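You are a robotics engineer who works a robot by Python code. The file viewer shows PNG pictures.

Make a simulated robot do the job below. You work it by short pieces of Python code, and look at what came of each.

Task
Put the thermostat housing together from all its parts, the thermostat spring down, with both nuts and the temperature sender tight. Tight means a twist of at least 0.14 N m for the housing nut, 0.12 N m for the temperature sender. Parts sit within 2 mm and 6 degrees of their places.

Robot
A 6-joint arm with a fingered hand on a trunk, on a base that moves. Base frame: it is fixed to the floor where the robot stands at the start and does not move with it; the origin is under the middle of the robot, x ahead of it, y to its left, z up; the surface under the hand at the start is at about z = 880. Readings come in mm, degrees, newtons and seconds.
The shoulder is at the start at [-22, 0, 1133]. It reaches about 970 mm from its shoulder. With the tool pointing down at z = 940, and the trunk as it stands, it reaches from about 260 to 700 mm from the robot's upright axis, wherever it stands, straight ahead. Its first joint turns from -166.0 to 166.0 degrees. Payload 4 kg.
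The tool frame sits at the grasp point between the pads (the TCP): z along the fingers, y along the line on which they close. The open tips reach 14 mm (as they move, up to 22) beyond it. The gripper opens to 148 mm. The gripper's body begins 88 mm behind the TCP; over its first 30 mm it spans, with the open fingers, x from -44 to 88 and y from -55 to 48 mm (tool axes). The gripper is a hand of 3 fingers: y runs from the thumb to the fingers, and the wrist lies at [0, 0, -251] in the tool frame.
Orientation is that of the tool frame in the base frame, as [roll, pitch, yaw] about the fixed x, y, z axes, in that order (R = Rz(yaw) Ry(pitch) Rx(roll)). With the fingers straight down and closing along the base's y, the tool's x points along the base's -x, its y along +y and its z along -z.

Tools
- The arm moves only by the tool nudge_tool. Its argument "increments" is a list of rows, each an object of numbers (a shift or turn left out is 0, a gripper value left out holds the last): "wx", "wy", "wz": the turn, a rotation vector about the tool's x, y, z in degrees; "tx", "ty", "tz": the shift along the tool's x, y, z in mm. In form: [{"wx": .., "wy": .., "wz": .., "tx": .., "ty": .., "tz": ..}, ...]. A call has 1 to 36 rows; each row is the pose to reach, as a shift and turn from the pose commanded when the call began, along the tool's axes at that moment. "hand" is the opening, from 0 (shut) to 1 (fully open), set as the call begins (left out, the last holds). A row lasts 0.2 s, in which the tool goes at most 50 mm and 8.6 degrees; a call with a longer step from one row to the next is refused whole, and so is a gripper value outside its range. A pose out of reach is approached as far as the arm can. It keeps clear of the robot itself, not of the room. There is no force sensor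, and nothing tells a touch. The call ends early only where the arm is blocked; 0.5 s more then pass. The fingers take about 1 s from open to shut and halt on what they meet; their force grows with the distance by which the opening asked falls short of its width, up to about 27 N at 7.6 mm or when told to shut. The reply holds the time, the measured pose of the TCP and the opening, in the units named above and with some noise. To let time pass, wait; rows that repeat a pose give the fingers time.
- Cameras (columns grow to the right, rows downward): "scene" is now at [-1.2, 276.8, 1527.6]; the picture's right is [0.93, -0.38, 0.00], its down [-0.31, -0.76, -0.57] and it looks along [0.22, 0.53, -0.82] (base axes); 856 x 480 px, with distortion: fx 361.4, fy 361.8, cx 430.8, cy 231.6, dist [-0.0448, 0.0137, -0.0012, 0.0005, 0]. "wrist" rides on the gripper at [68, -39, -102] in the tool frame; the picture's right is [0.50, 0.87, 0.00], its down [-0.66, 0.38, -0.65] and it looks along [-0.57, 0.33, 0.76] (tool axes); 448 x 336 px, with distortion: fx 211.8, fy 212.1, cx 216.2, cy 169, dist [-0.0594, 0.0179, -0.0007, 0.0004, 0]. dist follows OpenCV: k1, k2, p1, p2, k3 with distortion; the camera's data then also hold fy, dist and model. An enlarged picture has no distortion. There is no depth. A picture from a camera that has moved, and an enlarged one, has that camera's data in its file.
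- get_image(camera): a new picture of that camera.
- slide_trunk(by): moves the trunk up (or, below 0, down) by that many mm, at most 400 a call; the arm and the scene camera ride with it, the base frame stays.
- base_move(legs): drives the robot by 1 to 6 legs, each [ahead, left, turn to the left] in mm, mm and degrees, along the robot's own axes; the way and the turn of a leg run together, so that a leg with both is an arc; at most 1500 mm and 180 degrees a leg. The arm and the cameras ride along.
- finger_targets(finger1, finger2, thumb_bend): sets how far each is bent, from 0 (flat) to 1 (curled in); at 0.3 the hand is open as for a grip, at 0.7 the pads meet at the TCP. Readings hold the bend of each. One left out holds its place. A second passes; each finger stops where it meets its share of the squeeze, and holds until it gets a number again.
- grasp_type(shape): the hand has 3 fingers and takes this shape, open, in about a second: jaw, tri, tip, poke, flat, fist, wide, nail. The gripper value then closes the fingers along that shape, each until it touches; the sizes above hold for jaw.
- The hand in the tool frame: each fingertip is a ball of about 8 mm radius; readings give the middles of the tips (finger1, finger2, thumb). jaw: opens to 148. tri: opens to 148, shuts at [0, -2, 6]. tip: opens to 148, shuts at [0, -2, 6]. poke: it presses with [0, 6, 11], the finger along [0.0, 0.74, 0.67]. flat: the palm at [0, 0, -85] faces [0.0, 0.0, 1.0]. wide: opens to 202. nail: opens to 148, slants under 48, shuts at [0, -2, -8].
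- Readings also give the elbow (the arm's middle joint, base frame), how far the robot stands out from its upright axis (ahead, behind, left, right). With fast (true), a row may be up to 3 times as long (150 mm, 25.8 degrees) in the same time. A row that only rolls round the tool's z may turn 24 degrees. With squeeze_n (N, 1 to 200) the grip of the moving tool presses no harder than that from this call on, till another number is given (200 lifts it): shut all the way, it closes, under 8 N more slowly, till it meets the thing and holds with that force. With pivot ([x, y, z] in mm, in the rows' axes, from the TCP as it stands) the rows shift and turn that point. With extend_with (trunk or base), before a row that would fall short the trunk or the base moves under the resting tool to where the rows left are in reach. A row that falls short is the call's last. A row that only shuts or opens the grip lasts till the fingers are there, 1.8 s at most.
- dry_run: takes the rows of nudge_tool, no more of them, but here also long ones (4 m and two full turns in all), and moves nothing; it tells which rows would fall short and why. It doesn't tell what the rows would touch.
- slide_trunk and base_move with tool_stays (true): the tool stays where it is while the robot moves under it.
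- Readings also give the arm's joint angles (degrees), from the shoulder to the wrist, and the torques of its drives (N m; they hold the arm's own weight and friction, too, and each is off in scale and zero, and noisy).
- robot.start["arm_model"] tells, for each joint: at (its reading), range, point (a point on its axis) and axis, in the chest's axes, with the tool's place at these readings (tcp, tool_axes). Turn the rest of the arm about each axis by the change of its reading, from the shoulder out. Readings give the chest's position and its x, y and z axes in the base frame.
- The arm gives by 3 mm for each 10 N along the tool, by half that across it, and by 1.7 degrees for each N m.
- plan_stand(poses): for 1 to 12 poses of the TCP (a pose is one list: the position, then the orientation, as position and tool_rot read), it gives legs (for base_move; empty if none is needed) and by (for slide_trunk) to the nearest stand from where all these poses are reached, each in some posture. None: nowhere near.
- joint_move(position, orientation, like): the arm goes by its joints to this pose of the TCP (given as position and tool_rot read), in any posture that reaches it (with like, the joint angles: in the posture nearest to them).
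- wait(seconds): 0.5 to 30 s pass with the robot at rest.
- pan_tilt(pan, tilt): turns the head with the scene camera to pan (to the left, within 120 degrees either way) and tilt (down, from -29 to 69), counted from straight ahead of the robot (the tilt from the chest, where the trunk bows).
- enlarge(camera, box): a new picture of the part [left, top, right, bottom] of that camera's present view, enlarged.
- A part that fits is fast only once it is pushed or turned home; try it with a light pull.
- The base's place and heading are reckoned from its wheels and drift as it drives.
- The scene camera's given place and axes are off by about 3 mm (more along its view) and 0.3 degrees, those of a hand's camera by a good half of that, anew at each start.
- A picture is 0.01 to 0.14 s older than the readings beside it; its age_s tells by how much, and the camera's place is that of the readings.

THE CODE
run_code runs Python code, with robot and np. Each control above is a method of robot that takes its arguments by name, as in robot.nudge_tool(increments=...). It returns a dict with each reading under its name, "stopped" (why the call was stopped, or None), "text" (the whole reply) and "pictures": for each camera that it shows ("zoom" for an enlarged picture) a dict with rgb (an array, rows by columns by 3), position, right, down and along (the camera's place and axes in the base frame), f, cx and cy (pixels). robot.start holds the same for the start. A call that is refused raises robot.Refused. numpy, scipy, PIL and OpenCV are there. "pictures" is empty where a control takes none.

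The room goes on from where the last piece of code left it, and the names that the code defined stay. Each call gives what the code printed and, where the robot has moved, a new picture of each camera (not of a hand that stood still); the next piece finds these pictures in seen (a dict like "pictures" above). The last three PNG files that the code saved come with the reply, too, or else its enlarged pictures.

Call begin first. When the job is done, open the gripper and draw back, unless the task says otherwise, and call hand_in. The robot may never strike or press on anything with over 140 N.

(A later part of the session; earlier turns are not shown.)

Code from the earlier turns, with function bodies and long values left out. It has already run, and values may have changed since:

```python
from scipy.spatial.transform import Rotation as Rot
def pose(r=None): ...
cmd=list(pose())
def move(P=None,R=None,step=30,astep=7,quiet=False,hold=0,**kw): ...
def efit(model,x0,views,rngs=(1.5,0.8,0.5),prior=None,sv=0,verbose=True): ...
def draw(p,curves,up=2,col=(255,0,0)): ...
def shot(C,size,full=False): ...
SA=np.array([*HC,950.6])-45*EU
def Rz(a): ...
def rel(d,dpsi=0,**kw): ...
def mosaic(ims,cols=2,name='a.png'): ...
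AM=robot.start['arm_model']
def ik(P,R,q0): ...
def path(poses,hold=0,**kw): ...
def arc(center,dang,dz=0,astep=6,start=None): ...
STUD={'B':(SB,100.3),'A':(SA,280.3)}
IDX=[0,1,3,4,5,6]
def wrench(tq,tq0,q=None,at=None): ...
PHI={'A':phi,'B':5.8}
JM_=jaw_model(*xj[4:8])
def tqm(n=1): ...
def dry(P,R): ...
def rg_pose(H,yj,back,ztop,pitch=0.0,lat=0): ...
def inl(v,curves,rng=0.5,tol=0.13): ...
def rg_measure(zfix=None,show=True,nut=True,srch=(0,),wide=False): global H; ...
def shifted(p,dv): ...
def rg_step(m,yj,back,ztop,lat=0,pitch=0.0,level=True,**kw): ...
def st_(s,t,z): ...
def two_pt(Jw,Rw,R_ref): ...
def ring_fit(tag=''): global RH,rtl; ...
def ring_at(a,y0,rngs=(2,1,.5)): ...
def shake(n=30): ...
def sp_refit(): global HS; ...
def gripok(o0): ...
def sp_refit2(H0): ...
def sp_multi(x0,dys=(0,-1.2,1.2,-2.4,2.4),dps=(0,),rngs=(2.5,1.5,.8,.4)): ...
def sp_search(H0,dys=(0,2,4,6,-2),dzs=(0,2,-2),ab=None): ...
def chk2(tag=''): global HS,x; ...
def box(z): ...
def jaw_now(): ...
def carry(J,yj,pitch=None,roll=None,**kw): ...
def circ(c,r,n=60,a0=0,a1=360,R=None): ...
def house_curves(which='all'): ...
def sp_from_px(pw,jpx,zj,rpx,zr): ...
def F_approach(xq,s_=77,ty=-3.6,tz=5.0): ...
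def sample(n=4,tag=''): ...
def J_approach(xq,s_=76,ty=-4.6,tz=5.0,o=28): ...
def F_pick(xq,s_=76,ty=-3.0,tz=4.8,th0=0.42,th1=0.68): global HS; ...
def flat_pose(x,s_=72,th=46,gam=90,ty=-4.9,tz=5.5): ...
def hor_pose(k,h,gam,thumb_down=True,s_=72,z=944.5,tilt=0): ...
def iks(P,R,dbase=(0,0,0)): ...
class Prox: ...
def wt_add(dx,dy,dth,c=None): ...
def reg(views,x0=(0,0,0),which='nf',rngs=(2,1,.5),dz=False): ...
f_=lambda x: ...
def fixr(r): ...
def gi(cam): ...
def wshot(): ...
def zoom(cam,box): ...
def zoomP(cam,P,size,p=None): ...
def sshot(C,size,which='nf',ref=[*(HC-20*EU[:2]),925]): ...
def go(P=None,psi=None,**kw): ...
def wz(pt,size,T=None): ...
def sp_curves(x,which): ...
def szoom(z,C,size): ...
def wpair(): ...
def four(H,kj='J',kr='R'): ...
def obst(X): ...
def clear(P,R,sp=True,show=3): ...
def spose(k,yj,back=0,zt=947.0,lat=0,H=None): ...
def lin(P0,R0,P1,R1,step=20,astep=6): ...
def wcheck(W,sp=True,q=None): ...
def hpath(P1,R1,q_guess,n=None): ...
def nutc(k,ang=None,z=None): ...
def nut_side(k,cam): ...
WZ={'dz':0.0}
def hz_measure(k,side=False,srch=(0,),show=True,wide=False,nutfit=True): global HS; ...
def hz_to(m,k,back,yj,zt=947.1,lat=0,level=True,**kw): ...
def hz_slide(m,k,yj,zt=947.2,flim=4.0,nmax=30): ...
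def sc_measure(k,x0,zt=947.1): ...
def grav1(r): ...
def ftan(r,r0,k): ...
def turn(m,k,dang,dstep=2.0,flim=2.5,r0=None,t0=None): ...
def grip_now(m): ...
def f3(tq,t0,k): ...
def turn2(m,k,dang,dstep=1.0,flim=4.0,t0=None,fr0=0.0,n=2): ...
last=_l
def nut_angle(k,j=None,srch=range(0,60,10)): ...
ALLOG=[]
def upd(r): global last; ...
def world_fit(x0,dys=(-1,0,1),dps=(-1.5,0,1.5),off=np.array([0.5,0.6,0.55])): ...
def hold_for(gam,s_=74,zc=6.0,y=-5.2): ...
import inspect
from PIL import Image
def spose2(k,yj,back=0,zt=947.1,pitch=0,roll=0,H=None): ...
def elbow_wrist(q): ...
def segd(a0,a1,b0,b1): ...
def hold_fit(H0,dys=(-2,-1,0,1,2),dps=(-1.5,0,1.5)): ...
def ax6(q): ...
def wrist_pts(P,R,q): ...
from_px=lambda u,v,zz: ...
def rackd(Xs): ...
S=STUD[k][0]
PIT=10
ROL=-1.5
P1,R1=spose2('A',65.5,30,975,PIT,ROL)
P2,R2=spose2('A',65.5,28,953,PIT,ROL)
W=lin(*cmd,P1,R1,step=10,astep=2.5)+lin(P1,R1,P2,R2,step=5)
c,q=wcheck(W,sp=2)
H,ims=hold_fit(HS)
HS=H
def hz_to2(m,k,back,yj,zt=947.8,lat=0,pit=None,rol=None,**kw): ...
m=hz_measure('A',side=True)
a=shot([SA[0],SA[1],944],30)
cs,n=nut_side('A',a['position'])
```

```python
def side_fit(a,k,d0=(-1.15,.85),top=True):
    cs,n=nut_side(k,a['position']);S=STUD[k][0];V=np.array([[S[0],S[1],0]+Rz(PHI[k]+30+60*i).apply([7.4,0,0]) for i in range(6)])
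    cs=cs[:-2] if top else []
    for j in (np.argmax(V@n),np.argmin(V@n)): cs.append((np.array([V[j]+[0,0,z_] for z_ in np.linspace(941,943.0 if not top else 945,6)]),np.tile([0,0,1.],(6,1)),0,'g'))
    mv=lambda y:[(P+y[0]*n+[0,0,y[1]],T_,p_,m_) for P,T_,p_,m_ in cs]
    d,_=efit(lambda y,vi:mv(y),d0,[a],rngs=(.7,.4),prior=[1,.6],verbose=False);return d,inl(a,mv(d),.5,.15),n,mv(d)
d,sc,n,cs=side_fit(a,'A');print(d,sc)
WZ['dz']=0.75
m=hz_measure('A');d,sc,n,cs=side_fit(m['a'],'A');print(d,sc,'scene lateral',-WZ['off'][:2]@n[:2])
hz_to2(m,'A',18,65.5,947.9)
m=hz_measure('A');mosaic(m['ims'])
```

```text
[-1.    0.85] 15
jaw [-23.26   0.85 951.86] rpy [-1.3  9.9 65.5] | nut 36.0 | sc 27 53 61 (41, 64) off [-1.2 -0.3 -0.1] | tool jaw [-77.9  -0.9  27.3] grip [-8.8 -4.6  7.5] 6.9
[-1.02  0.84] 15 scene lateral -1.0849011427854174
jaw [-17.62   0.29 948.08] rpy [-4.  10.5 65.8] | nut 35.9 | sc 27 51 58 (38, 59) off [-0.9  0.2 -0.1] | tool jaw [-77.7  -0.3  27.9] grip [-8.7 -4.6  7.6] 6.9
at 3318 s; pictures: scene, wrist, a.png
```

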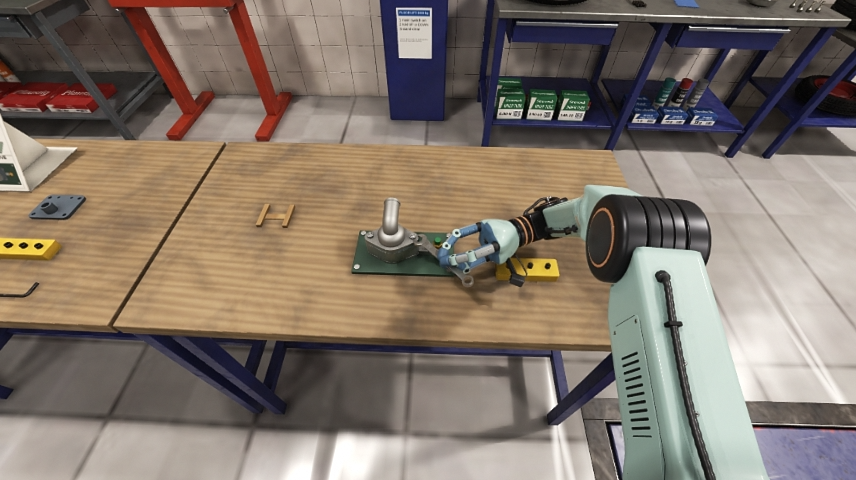

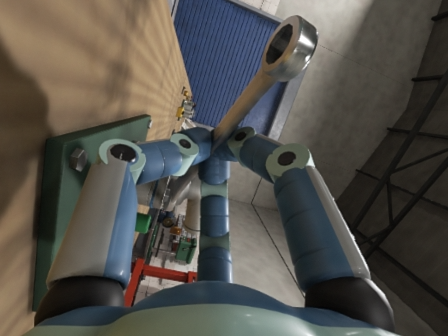

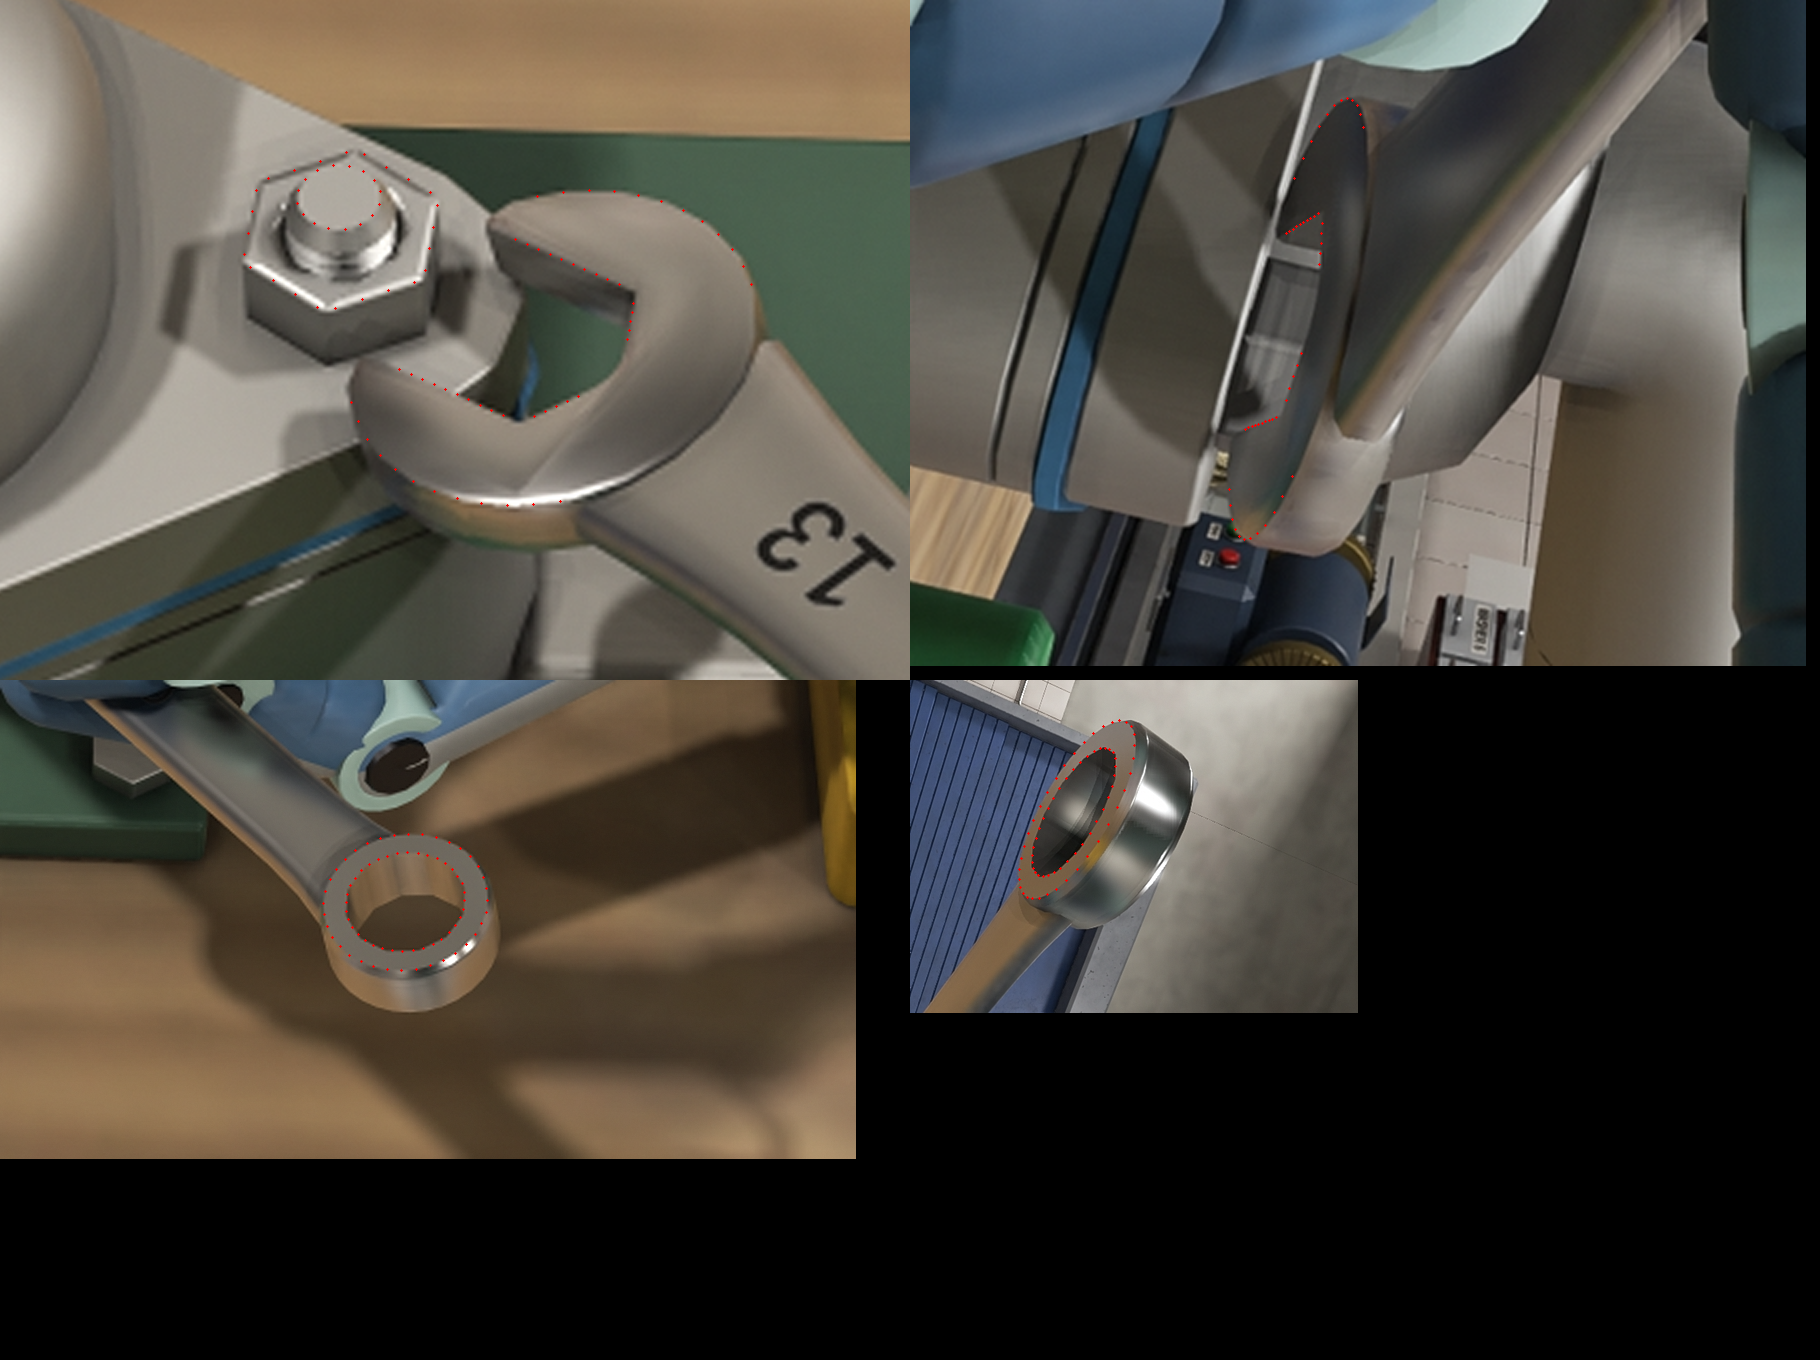

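```python
print([(P.min(0).round(1),P.max(0).round(1)) for P,Tn in JM_])
t0=tqm(3)
rel([0,0,1.0],quiet=True,hold=3);print(wrench(tqm(3),t0).round(1),last['fingertips'])
m=hz_measure('A');H,ims=hold_fit(HS);mosaic(m['ims'])
```

```text
[(array([-2.4,  6.8,  0. ]), array([7. , 6.8, 0. ])), (array([-6.2,  2.9,  0. ]), array([-4.5,  5.8,  0. ])), (array([-2.4, -6.8,  0. ]), array([ 7. , -6.8,  0. ])), (array([-6.2, -5.8,  0. ]), array([-4.5, -2.9,  0. ])), (array([-11. , -14.6,  -0. ]), array([ 8.2, 14.6, -0. ]))]
[-0.1  0.   0.1] [[4.5, -0.2, 3.2], [-2.9, 0.6, 2.7], [0.1, -8.6, 3.0]]
jaw [-17.7    0.53 948.48] rpy [-3.9 11.  65.8] | nut 35.8 | sc 24 52 59 (35, 61) off [-0.8 -0.  -0.1] | tool jaw [-77.8  -1.   28. ] grip [-8.8 -4.6  7.8] 6.9
(36, 63) rpy [-3.9 11.  65.9] s 81.1 [ 0.  -4.9  5.2] gamma 73.8 jaw [-77.8  -1.   28. ] up [0.07 0.99 0.12] 6.9
at 3320 s; pictures: scene, wrist, a.png
```

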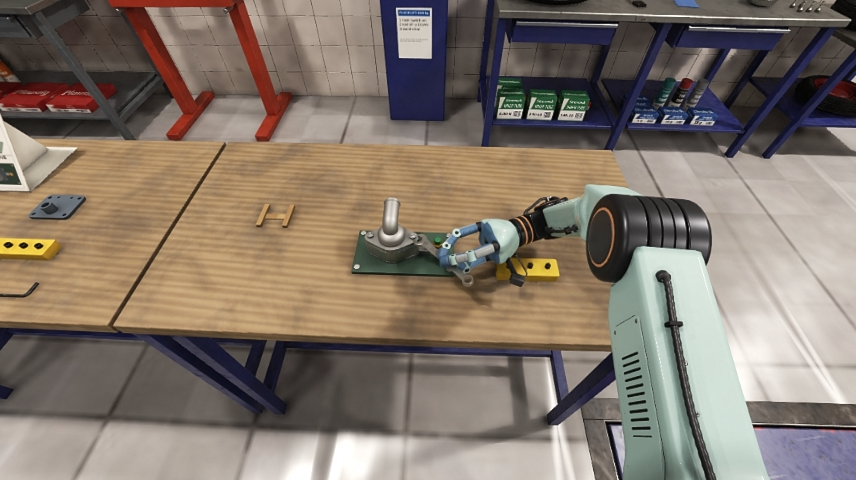

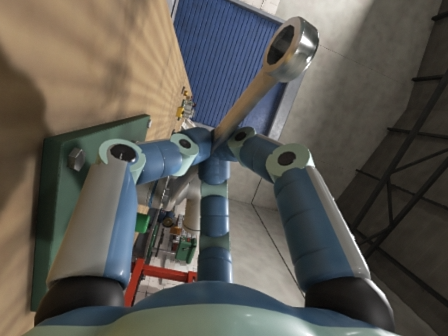

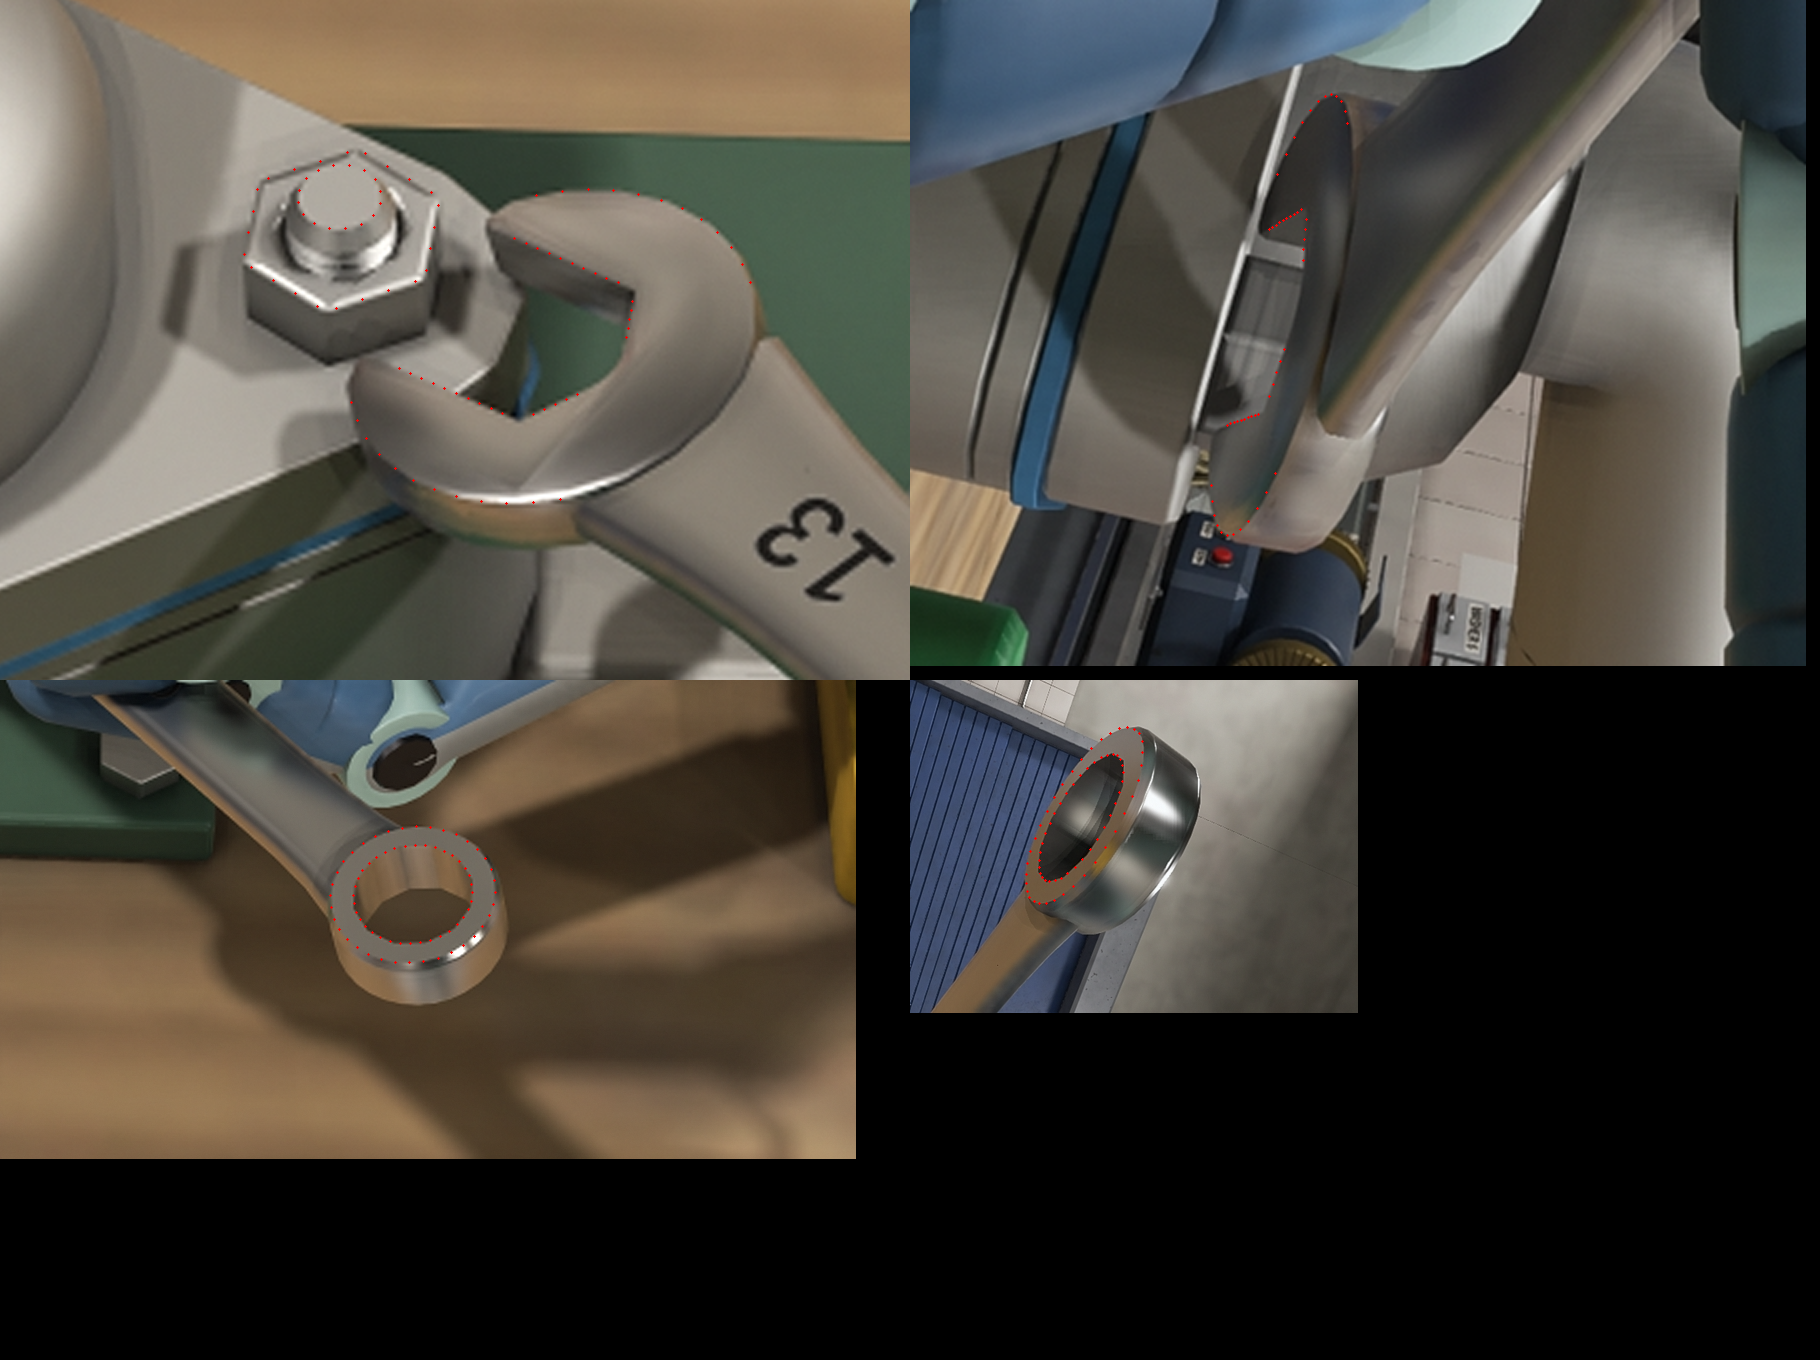

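```python
HS=H
hz_to2(m,'A',17,65.8,949.0,pit=10,rol=-2)
m=hz_measure('A')
m,ok=hz_slide(m,'A',65.8,zt=948.9,flim=3.5,nmax=16);print(ok);mosaic(m['ims'])
```

```text
jaw [-16.58  -0.82 949.67] rpy [-2.2  9.8 65.7] | nut 36.0 | sc 28 48 62 (40, 64) off [-0.6  0.4  0. ] | tool jaw [-77.8  -0.9  27.9] grip [-8.8 -4.6  7.7] 6.9
F [0.1 0.1 0.3] jaw [-15.09  -0.17 948.92] rpy [-2.   9.9 65.6] | nut 35.8 | sc 26 48 61 (45, 63) off [-0.2  0.2 -0.1] | tool jaw [-77.8  -1.   27.9] grip [-8.8 -4.6  7.7] 6.9
F [ 0.1 -0.   0.2] jaw [-13.7   -0.34 948.83] rpy [-2.1  9.9 65.6] | nut 35.3 | sc 23 49 62 (43, 64) off [-0.1 -0.  -0.1] | tool jaw [-77.8  -1.   27.9] grip [-8.8 -4.6  7.7] 6.9
F [0.1 0.3 0.2] jaw [-13.17  -0.02 948.68] rpy [-2.6 10.3 65.2] | nut 35.3 | sc 24 47 62 (37, 64) off [-0.9  0.3  0. ] | tool jaw [-78.   -1.3  27.5] grip [-8.8 -4.6  7.7] 6.9
F [ 0.6 -0.2 -0. ] jaw [-11.95   0.02 948.32] rpy [-2.9 10.7 65.2] | nut 35.0 | sc 25 47 65 (42, 61) off [-1.   0.3  0. ] | tool jaw [-78.   -1.8  27.5] grip [-8.8 -4.7  7.9] 7.0
F [0.1 0.  0. ] jaw [-11.83   0.07 948.34] rpy [-3.  10.8 65.1] | nut 35.1 | sc 22 47 64 (40, 61) off [-1.2 -0.   0. ] | tool jaw [-78.   -1.8  27.6] grip [-8.8 -4.7  8.1] 7.0
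F [ 0.8 -0.2 -0. ] jaw [-11.34  -0.34 947.71] rpy [-3.  11.4 64.7] | nut 35.1 | sc 22 48 66 (39, 60) off [-0.8 -0.4 -0.1] | tool jaw [-78.2  -2.6  27.1] grip [-8.8 -4.7  8.1] 7.0
F [ 0.5  0.1 -0.1] jaw [ -9.96  -0.04 948.  ] rpy [-2.9 11.5 64.5] | nut 35.1 | sc 22 44 67 (39, 60) off [-1.1 -0.7 -0. ] | tool jaw [-78.2  -2.9  27.3] grip [-8.7 -4.9  8.5] 7.0
F [ 2.  -0.6 -0.3] jaw [ -9.14   0.09 948.17] rpy [-2.8 11.5 64.5] | nut 35.3 | sc 26 38 67 (37, 59) off [-1.4 -0.2  0.1] | tool jaw [-78.1  -2.9  27.1] grip [-8.6 -4.8  8.4] 7.0
F [ 1.5 -0.4 -0.2] jaw [ -6.31  -0.07 947.97] rpy [-2.6 12.1 64.7] | nut 35.9 | sc 25 38 68 (42, 60) off [-0.7 -0.3 -0.1] | tool jaw [-78.1  -3.8  27.3] grip [-8.6 -5.   8.4] 7.0
F [ 1.6 -0.5 -0.1] jaw [ -4.7    0.06 948.16] rpy [-2.7 12.1 64.3] | nut 35.5 | sc 11 38 68 (40, 60) off [-1.1  0.2  0. ] | tool jaw [-78.2  -3.7  26.8] grip [-8.6 -4.9  8.4] 7.0
F [ 1.8 -0.5 -0.2] jaw [ -3.1    0.35 948.69] rpy [-2.9 12.  64.3] | nut 35.5 | sc 13 37 65 (32, 59) off [-1.4 -0.1  0. ] | tool jaw [-78.2  -3.5  26.7] grip [-8.6 -4.9  8.4] 7.0
F [ 1.1 -0.2  0.1] jaw [ -0.5    0.02 948.26] rpy [-3.3 12.1 64.8] | nut 35.5 | sc 12 43 65 (29, 57) off [-0.9 -0.1  0.1] | tool jaw [-78.1  -3.5  27.4] grip [-8.6 -4.9  8.4] 7.0
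True
at 3329 s; pictures: scene, wrist, a.png
```

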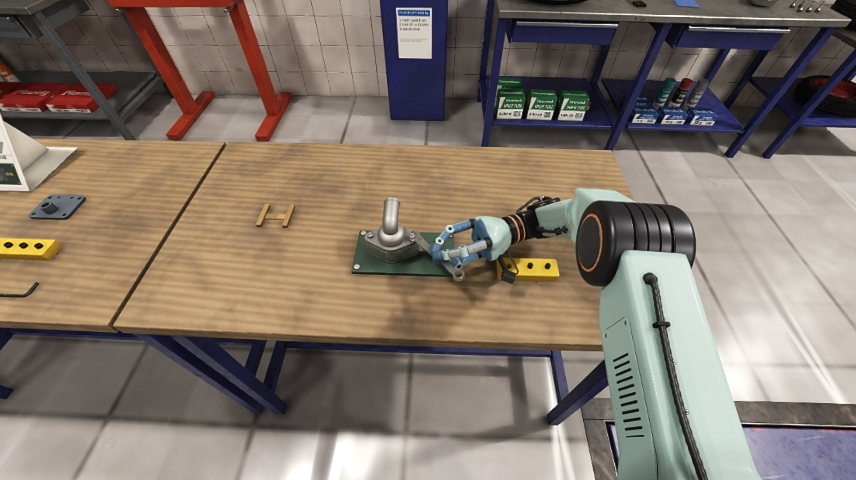

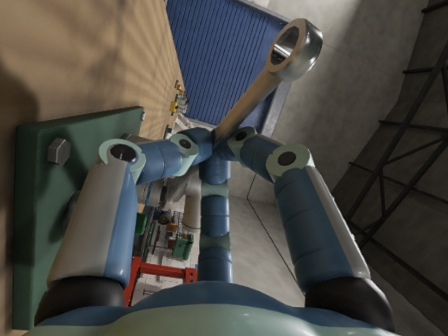

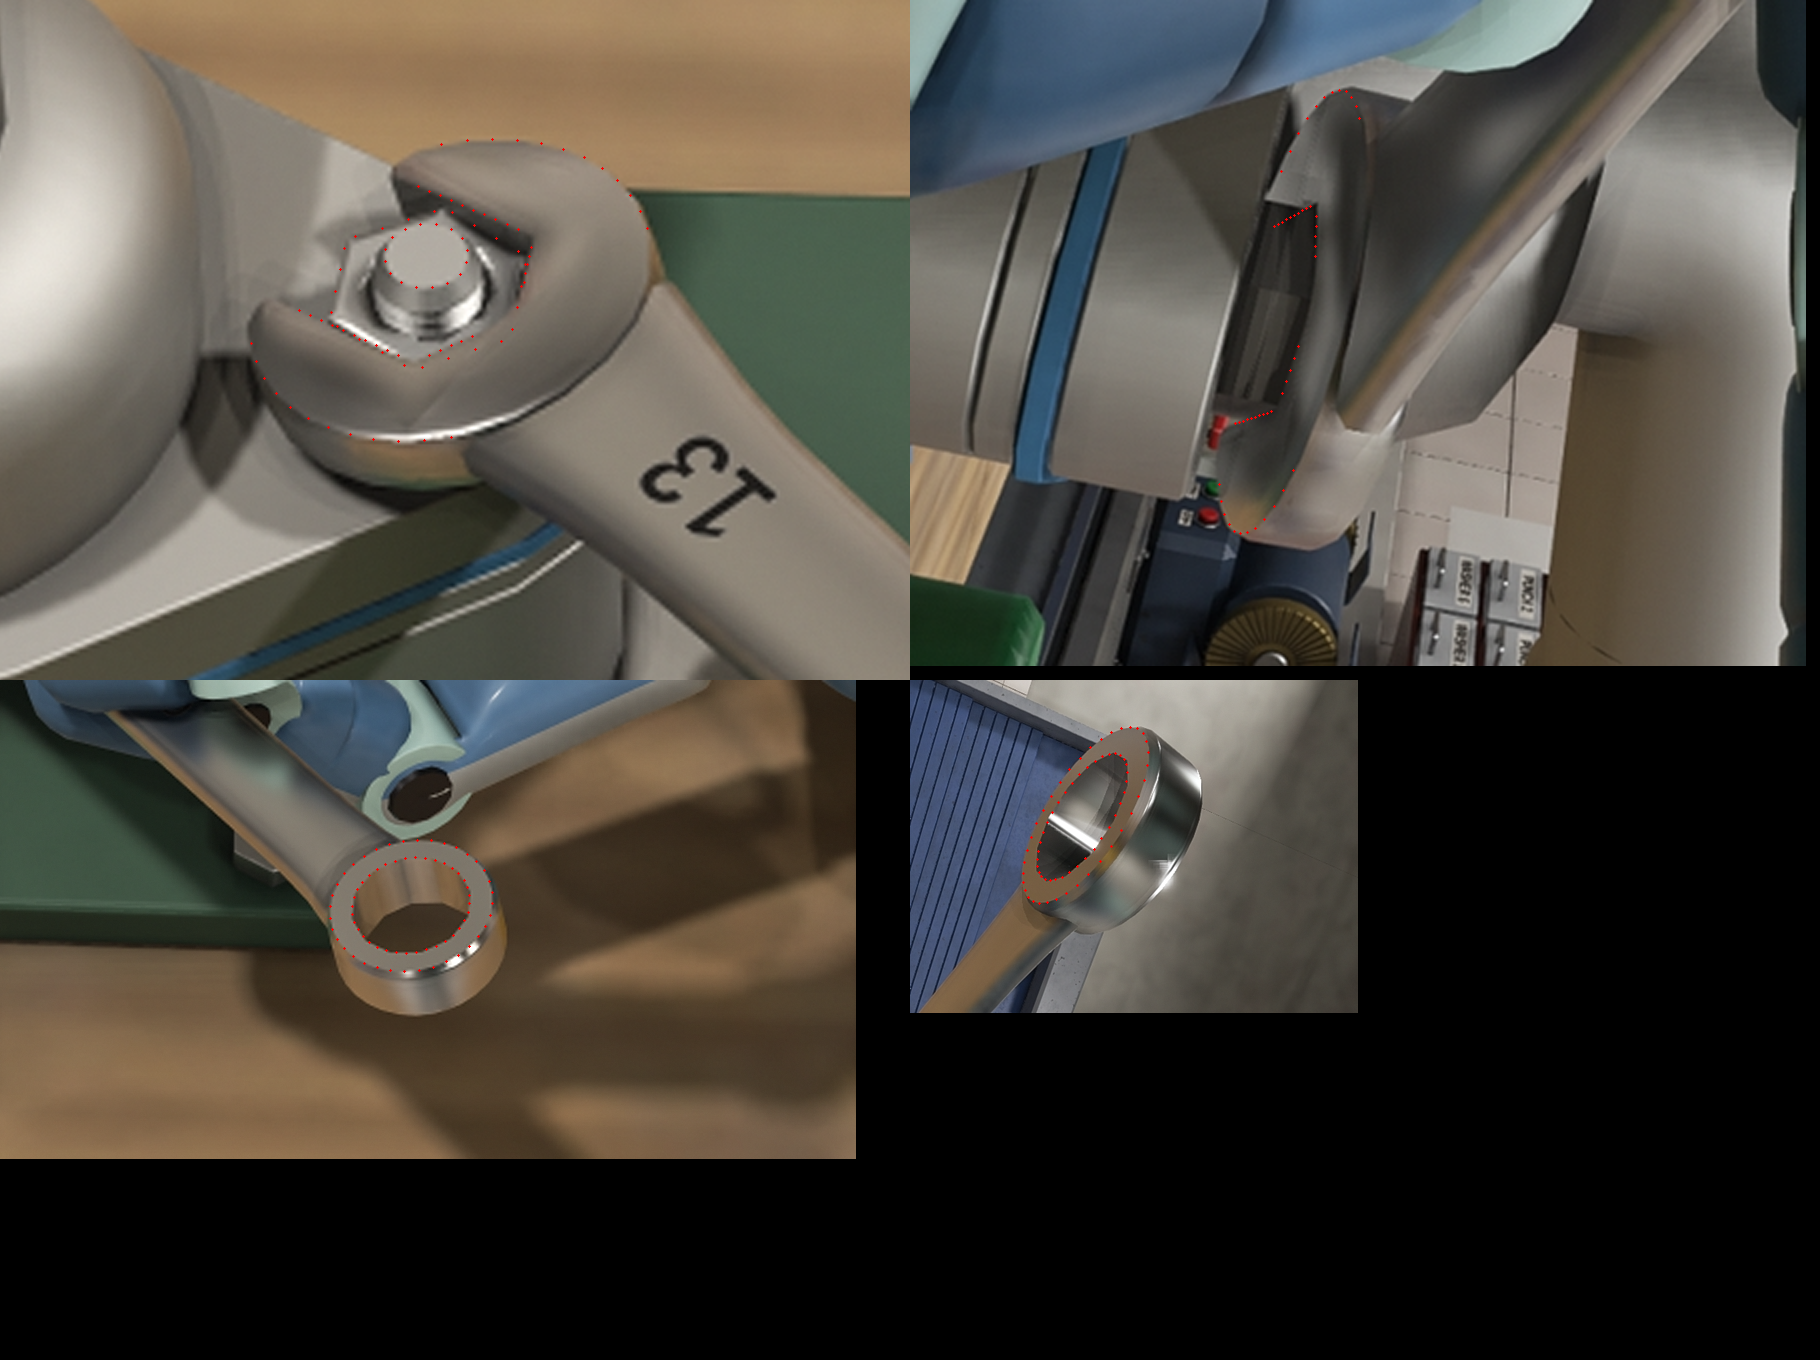

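```python
def wrist_pts(P,R,q):
    a=ax6(q);z=R.apply([0,0,1]);b=np.cross(z,a);Wp=P-251*z;t=np.linspace(0,2*np.pi,36,endpoint=False)[:,None]
    cyl=np.vstack([Wp+a*l+35*(np.cos(t)*z+np.sin(t)*b) for l in np.linspace(-39,39,9)])
    bx=np.array([Wp+z*l+a*u+b*v for l in (30,40,50,60,70) for u in np.linspace(-28,28,7) for v in (-28,28)])
    fl=np.vstack([Wp+z*l+30*(np.cos(t)*a+np.sin(t)*b) for l in (75,90,105)])
    return cyl,bx,fl
def tilt_about_handle(m,ang,dz=0):
    x=m['x'];Rj=Rot.from_rotvec(x[3:],degrees=True);e=Rj.apply(Rz(-15.4).apply([1,0,0]));C=x[:3]+Rj.apply([0,0,-2.6]);D=Rot.from_rotvec(e*ang,degrees=True)
    return C+D.apply(cmd[0]-C)+[0,0,dz],D*cmd[1]
print(last['tool_rot'],last['position'])
for ang in (0,-2,-4):
    st=tilt_about_handle(m,ang,-2);q=np.array(last['joint angles'],float);row=[]
    for i,(Pq,Rq) in enumerate(arc(S,-70,astep=2.5,start=st)):
        q,cst=ik(Pq,Rq,q)
        if i<11 or i>24: row.append('%.0f:%s/%s'%(229.4-2.5*(i+1),round(min(rackd(x_) for x_ in wrist_pts(Pq,Rq,q))),clear(Pq,Rq,2,1)[0][0]))
    print(ang,(st[0]+st[1].apply([0,0,-251])).round(),' '.join(row),q.round())
```

```text
[89.9, -11.2, -146.4] [331.5, 415.31, 967.6]
0 [470. 207. 965.] 227:29/15.1 224:21/15.1 222:14/13.6 219:6/6.4 217:0/1.5 214:4/-0.7 212:8/-0.7 209:14/0.4 207:19/4.5 204:22/10.7 202:25/15.1 164:48/6.8 162:50/5.9 159:53/4.5 [-30.  50.   0. 127. -24. -91.   7.]
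-2 [472. 208. 974.] 227:35/15.1 224:29/15.1 222:21/15.1 219:13/14.6 217:7/10.0 214:8/7.9 212:15/7.8 209:21/8.5 207:26/11.7 204:30/15.1 202:34/15.1 164:57/6.7 162:58/5.8 159:60/4.4 [-29.  48.   0. 127. -24. -88.   7.]
-4 [472. 210. 982.] 227:41/15.1 224:37/15.1 222:28/15.1 219:20/15.1 217:16/15.1 214:16/15.1 212:22/15.1 209:27/15.1 207:33/15.1 204:38/15.1 202:41/15.1 164:65/6.7 162:65/5.8 159:65/4.3 [-29.  47.   0. 128. -25. -86.   7.]
at 3329 s; pictures: none, as the robot has not moved
```

```python
print(len(ALLOG),IDX)
JI=[0,1,3,4,5,6]
def gfeat(q,C):
    Rl=Rot.from_matrix(np.array(C).T);ax=[];Rs=[]
    for i in JI:
        a=np.array(AM['axis'][i],float);a/=np.linalg.norm(a);ax.append(Rl.apply(a));Rl=Rl*Rot.from_rotvec(a*(q[i]-AM['at'][i]),degrees=True);Rs.append(Rl.as_matrix())
    g=np.array([0,0,1.]);return [np.concatenate([np.cross(g,ax[j])@Rs[l] for l in range(j,6)]) for j in range(6)]
def gfit():
    global GM
    Q=np.array([a_[1] for a_ in ALLOG],float);T_=np.array([a_[2] for a_ in ALLOG],float)[:,JI];F=[gfeat(a_[1],a_[3]) for a_ in ALLOG]
    dq=np.diff(Q,axis=0,prepend=Q[:1])[:,JI];sg=np.zeros_like(dq);s_=np.zeros(6)
    for i in range(len(dq)):
        s_=np.where(np.abs(dq[i])>0.25,np.sign(dq[i]),s_);sg[i]=s_
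    GM=[]
    for j in range(6):
        A=np.c_[np.array([f[j] for f in F]),np.ones(len(F)),sg[:,j]];w=np.ones(len(A))
        for it in range(12):
            c=np.linalg.lstsq(np.vstack([A*w[:,None],1e-3*np.eye(A.shape[1])]),np.r_[T_[:,j]*w,np.zeros(A.shape[1])],rcond=None)[0];r_=T_[:,j]-A@c;sd=1.48*np.median(np.abs(r_))+1e-3;w=1/np.sqrt(1+(r_/sd/1.5)**2)
        GM.append(c);print('j',JI[j]+1,'sd',sd.round(3),'fric',c[-1].round(3),'last resid',r_[-60::6].round(2))
def gres(r=None):
    r=r or last;F=gfeat(r['joint angles'],r['chest axes']);t=np.array(r['joint torques'],float)
    for j in range(6): t[JI[j]]-=np.r_[F[j],1]@GM[j][:-1]
    return t
gfit()
```

```text
62 [0, 1, 3, 4, 5, 6]
j 1 sd 0.131 fric -0.051 last resid [-0.08  0.13 -0.07 -0.17  0.05  0.02  0.05  0.12 -0.01  0.  ]
j 2 sd 0.124 fric -0.14 last resid [-0.04  0.27  0.02  0.1   0.01 -0.04 -0.06  0.49 -0.05  0.35]
j 4 sd 0.129 fric 0.025 last resid [-0.   -0.15 -0.02  0.15  0.01  0.2   0.1  -0.11 -0.11  0.19]
j 5 sd 0.049 fric 0.006 last resid [ 0.03  0.1  -0.06  0.11 -0.   -0.03  0.03 -0.01 -0.02 -0.02]
j 6 sd 0.028 fric 0.005 last resid [ 0.01 -0.   -0.01 -0.03  0.01  0.01  0.    0.   -0.07  0.03]
j 7 sd 0.018 fric -0.001 last resid [ 0.01  0.   -0.02 -0.06 -0.03  0.01 -0.    0.04 -0.01  0.01]
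at 3329 s; pictures: none, as the robot has not moved
```

```python
def gq(n=2):
    T_=[gres()]
    for i in range(n-1): T_.append(gres(upd(robot.nudge_tool(increments=[dict(tz=0)]))))
    return np.mean(T_,0)
def turn3(m,k,dang,dstep,g0,flim=3.5,n=2,zt=948.3):
    S=STUD[k][0];o0=last['opening'];done=0;F=np.zeros(3)
    while done<dang-1e-6:
        d=min(dstep if F[0]<1.3 else min(dstep,1.5),dang-done);e_=cmd[0]-[S[0],S[1],cmd[0][2]];e_/=np.linalg.norm(e_)
        c=-e_*np.clip(F[1]*0.12*(abs(F[1])>0.8)+(0.4*(-0.9-m['rl'][0]) if m['rl'][0]<-0.9 and m['nj']>=20 else 0),-.4,.4)
        W_=arc(S,-d,astep=1.0,start=(cmd[0]+c,cmd[1]));cl=clear(*W_[-1],2,1)[0];assert cl[0]>2,cl
        path(W_,hold=2);done+=d;g=gq(n);F=f3(g,g0,k);PHI[k]=(m['e'][2]-d-30+2.5)%60
        print('%4.1f F'%done,F.round(1),end=' ');m=hz_measure(k,nutfit=False);TQ3.append((k,m['e'][2],F,dict(last),g))
        G=HS[0]+HS[1].apply(Rz(-15.4).apply([-81,0,-1.5]))
        if abs(last['opening']-o0)>1.5 or G[2]<0.5: print('grip changed',G);break
        if F[0]>flim: print('load');break
        if m['nj']<15 or abs(m['rl'][1])>1.2 or m['rl'][0]<-3 or abs(m['rl'][2]-zt)>1.6: print('look');break
    return m
TQ3=[]
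st=tilt_about_handle(m,-3,-1.5);move(*st,astep=1,step=1,hold=3,quiet=True)
m=hz_measure('A',nutfit=False);g0=gq(4);print(g0.round(2),wrench(g0,0*g0).round(1))
m=turn3(m,'A',12,3,g0);mosaic(m['ims'])
```

```text
jaw [ -0.57   0.06 948.23] rpy [-4.  11.8 64.4] | nut 35.5 | sc 12 43 68 (30, 62) off [-1.1 -0.   0. ] | tool jaw [-78.2  -2.7  27. ] grip [-8.6 -4.8  8.5] 7.2
[-0.1   0.7  -0.03 -0.16 -0.04  0.15 -0.  ] [ 0.1  0.3 -0.7]
 3.0 F [-0.1 -1.  -0.1] jaw [ -0.19  -0.23 947.66] rpy [-4.1 11.7 61.4] | nut 33.9 | sc 12 40 64 (31, 66) off [-0.8 -0.5 -0.1] | tool jaw [-78.2  -2.1  26.6] grip [-8.6 -4.8  8.3] 7.2
 6.0 F [0.3 0.9 0.5] jaw [ -0.34  -0.06 947.91] rpy [-4.  11.5 58.5] | nut 30.9 | sc 14 37 68 (33, 66) off [-1.1  0.1  0.1] | tool jaw [-78.3  -2.1  26.6] grip [-8.7 -4.8  8.3] 7.2
 9.0 F [0.  1.1 0.7] jaw [ -0.2   -0.11 947.77] rpy [-3.9 11.5 56.2] | nut 28.0 | sc 14 38 70 (27, 66) off [-0.7  0.1 -0. ] | tool jaw [-78.1  -2.4  27.4] grip [-8.7 -4.8  8.3] 7.2
12.0 F [-0.1  1.7  1.1] jaw [ -0.17  -0.07 947.82] rpy [-3.8 11.8 53. ] | nut 25.7 | sc 13 34 70 (27, 63) off [-0.7 -0.3 -0. ] | tool jaw [-78.1  -2.8  27.5] grip [-8.7 -4.8  8.4] 7.2
at 3337 s; pictures: scene, wrist, a.png
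```

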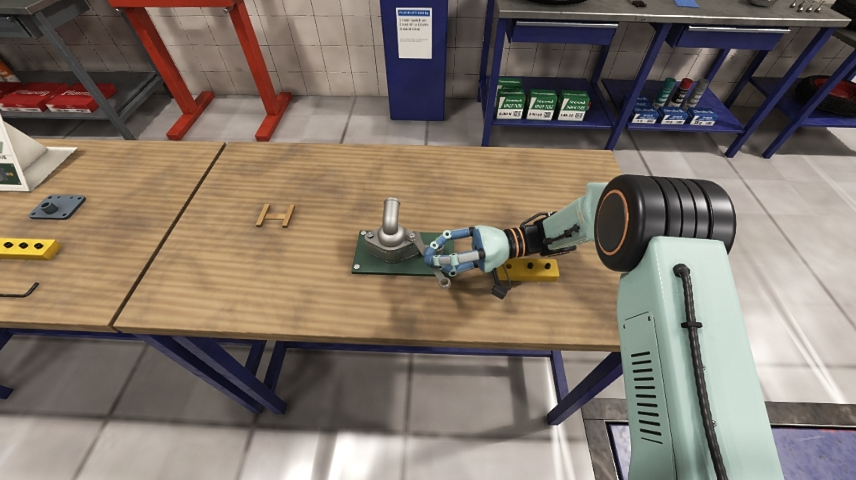

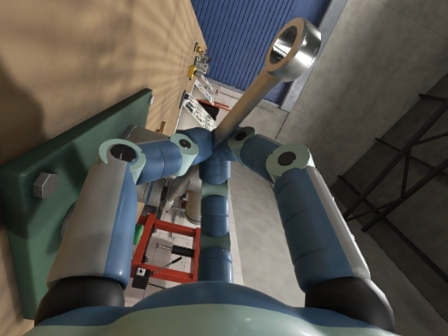

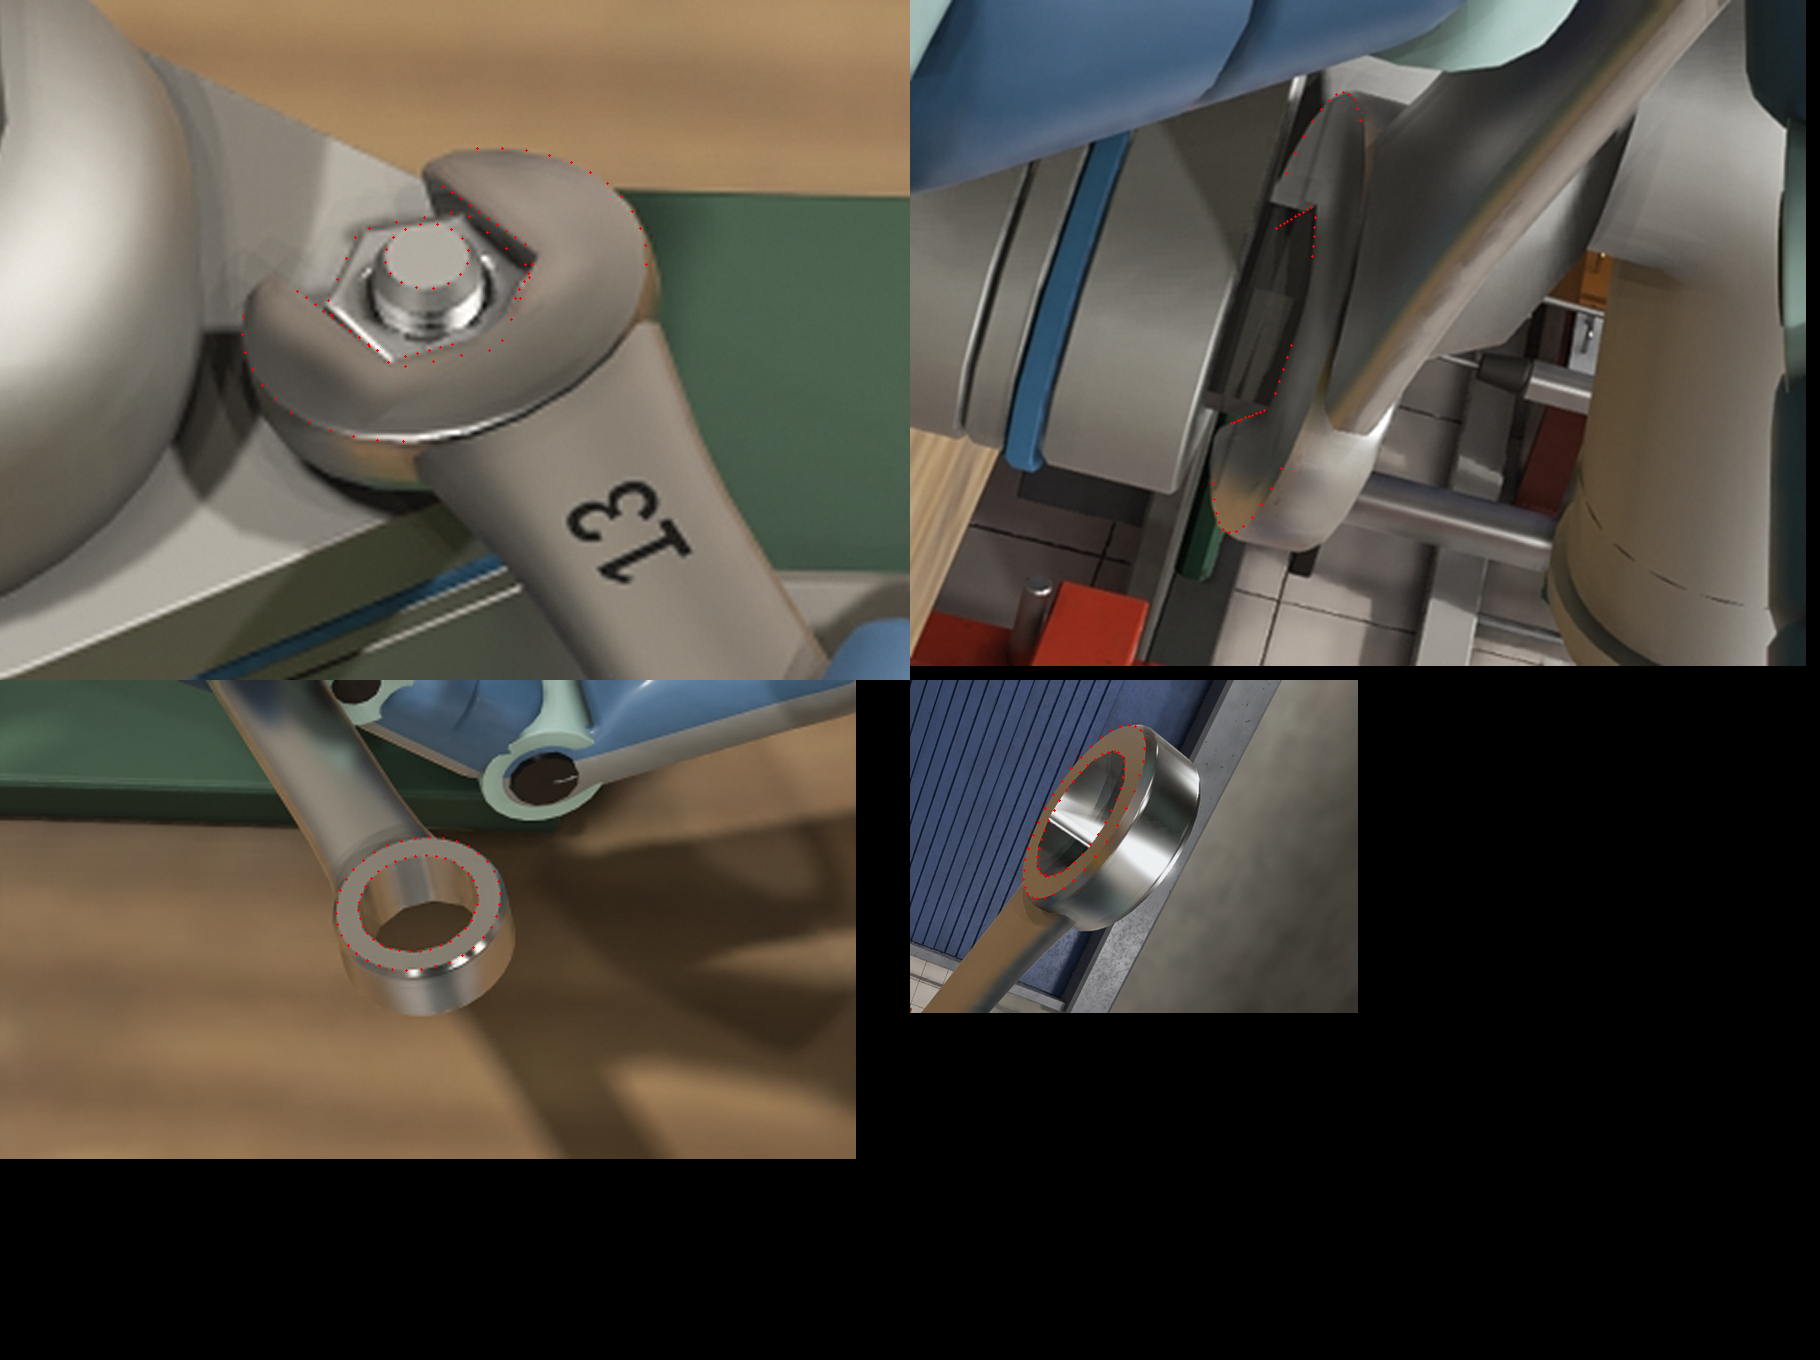

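```python
def turn3(m,k,dang,dstep,g0,flim=3.5,n=2,zt=948.0):
    S=STUD[k][0];o0=last['opening'];done=0;F=np.zeros(3)
    while done<dang-1e-6:
        d=min(dstep if F[0]<1.3 else min(dstep,2),dang-done);e_=cmd[0]-[S[0],S[1],cmd[0][2]];e_/=np.linalg.norm(e_)
        c=-e_*np.clip((0.4*(-0.9-m['rl'][0]) if m['rl'][0]<-0.9 and m['nj']>=20 else 0),-.4,.4)
        W_=arc(S,-d,astep=1.0,start=(cmd[0]+c,cmd[1]));cl=clear(*W_[-1],2,1)[0];assert cl[0]>2,cl
        path(W_,hold=2);done+=d;g=gq(n);F=f3(g,g0,k);PHI[k]=(m['e'][2]-d-30+2.5)%60
        print('%4.1f F'%done,F.round(1),(g-g0)[JI].round(2),end=' ');m=hz_measure(k,nutfit=False,show=False);TQ3.append((k,m['e'][2],F,dict(last),g))
        G=HS[0]+HS[1].apply(Rz(-15.4).apply([-81,0,-1.5]));print('jaw',m['rl'].round(1),m['e'].round(1),m['nj'],m['nw'],'in hand',HS[0].round(1),G.round(1),last['opening'])
        if abs(last['opening']-o0)>1.5 or G[2]<1.5: print('grip changed',G);break
        if F[0]>flim: print('load');break
        if m['nj']<15 or abs(m['rl'][1])>1.2 or m['rl'][0]<-3 or abs(m['rl'][2]-zt)>1.6: print('look');break
    return m
z2=zoomP('scene',[390,230,920],150);Image.fromarray(z2['rgb']).save('/tmp/b.png')
m=turn3(m,'A',15,3,g0,flim=2.5);mosaic(m['ims'])
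```

```text
3.0 F [-0.5  1.4  1.3] [ 0.27 -3.68  1.13 -0.27 -0.12  0.04] jaw [ -0.3   0.1 948.1] [-4.1 11.5 50. ] 41 (34, 67) in hand [-78.2  -2.   27.4] [-0.1 -4.9  6.1] 7.2
 6.0 F [-0.3  1.1  1.5] [ 0.05 -4.55  1.12 -0.23 -0.06  0.03] jaw [ -0.3   0.  947.9] [-4.1 11.3 46.9] 39 (26, 68) in hand [-78.3  -2.4  27.1] [-0.1 -4.9  6.2] 7.2
 9.0 F [-0.3  1.3  1.7] [ 0.03 -4.35  1.12 -0.25 -0.14  0.04] jaw [ -0.6   0.2 948.3] [-4.  11.2 44. ] 39 (30, 69) in hand [-78.2  -2.3  27.4] [-0.1 -4.9  6. ] 7.2
12.0 F [-0.5 -0.   1.6] [ 0.13 -4.78  0.91  0.05  0.03  0.03] jaw [ -0.   -0.  947.6] [-4.  11.5 41.2] 35 (34, 64) in hand [-78.   -2.3  27.6] [-0.  -4.9  6. ] 7.2
15.0 F [-0.5 -0.1  1.9] [ 0.11 -5.33  1.03  0.11  0.    0.03] jaw [ -0.1   0.1 947.8] [-4.  11.5 38.1] 34 (28, 64) in hand [-78.1  -2.4  27.2] [ 0.  -4.9  5.9] 7.2
at 3345 s; pictures: scene, wrist, b.png, a.png
```

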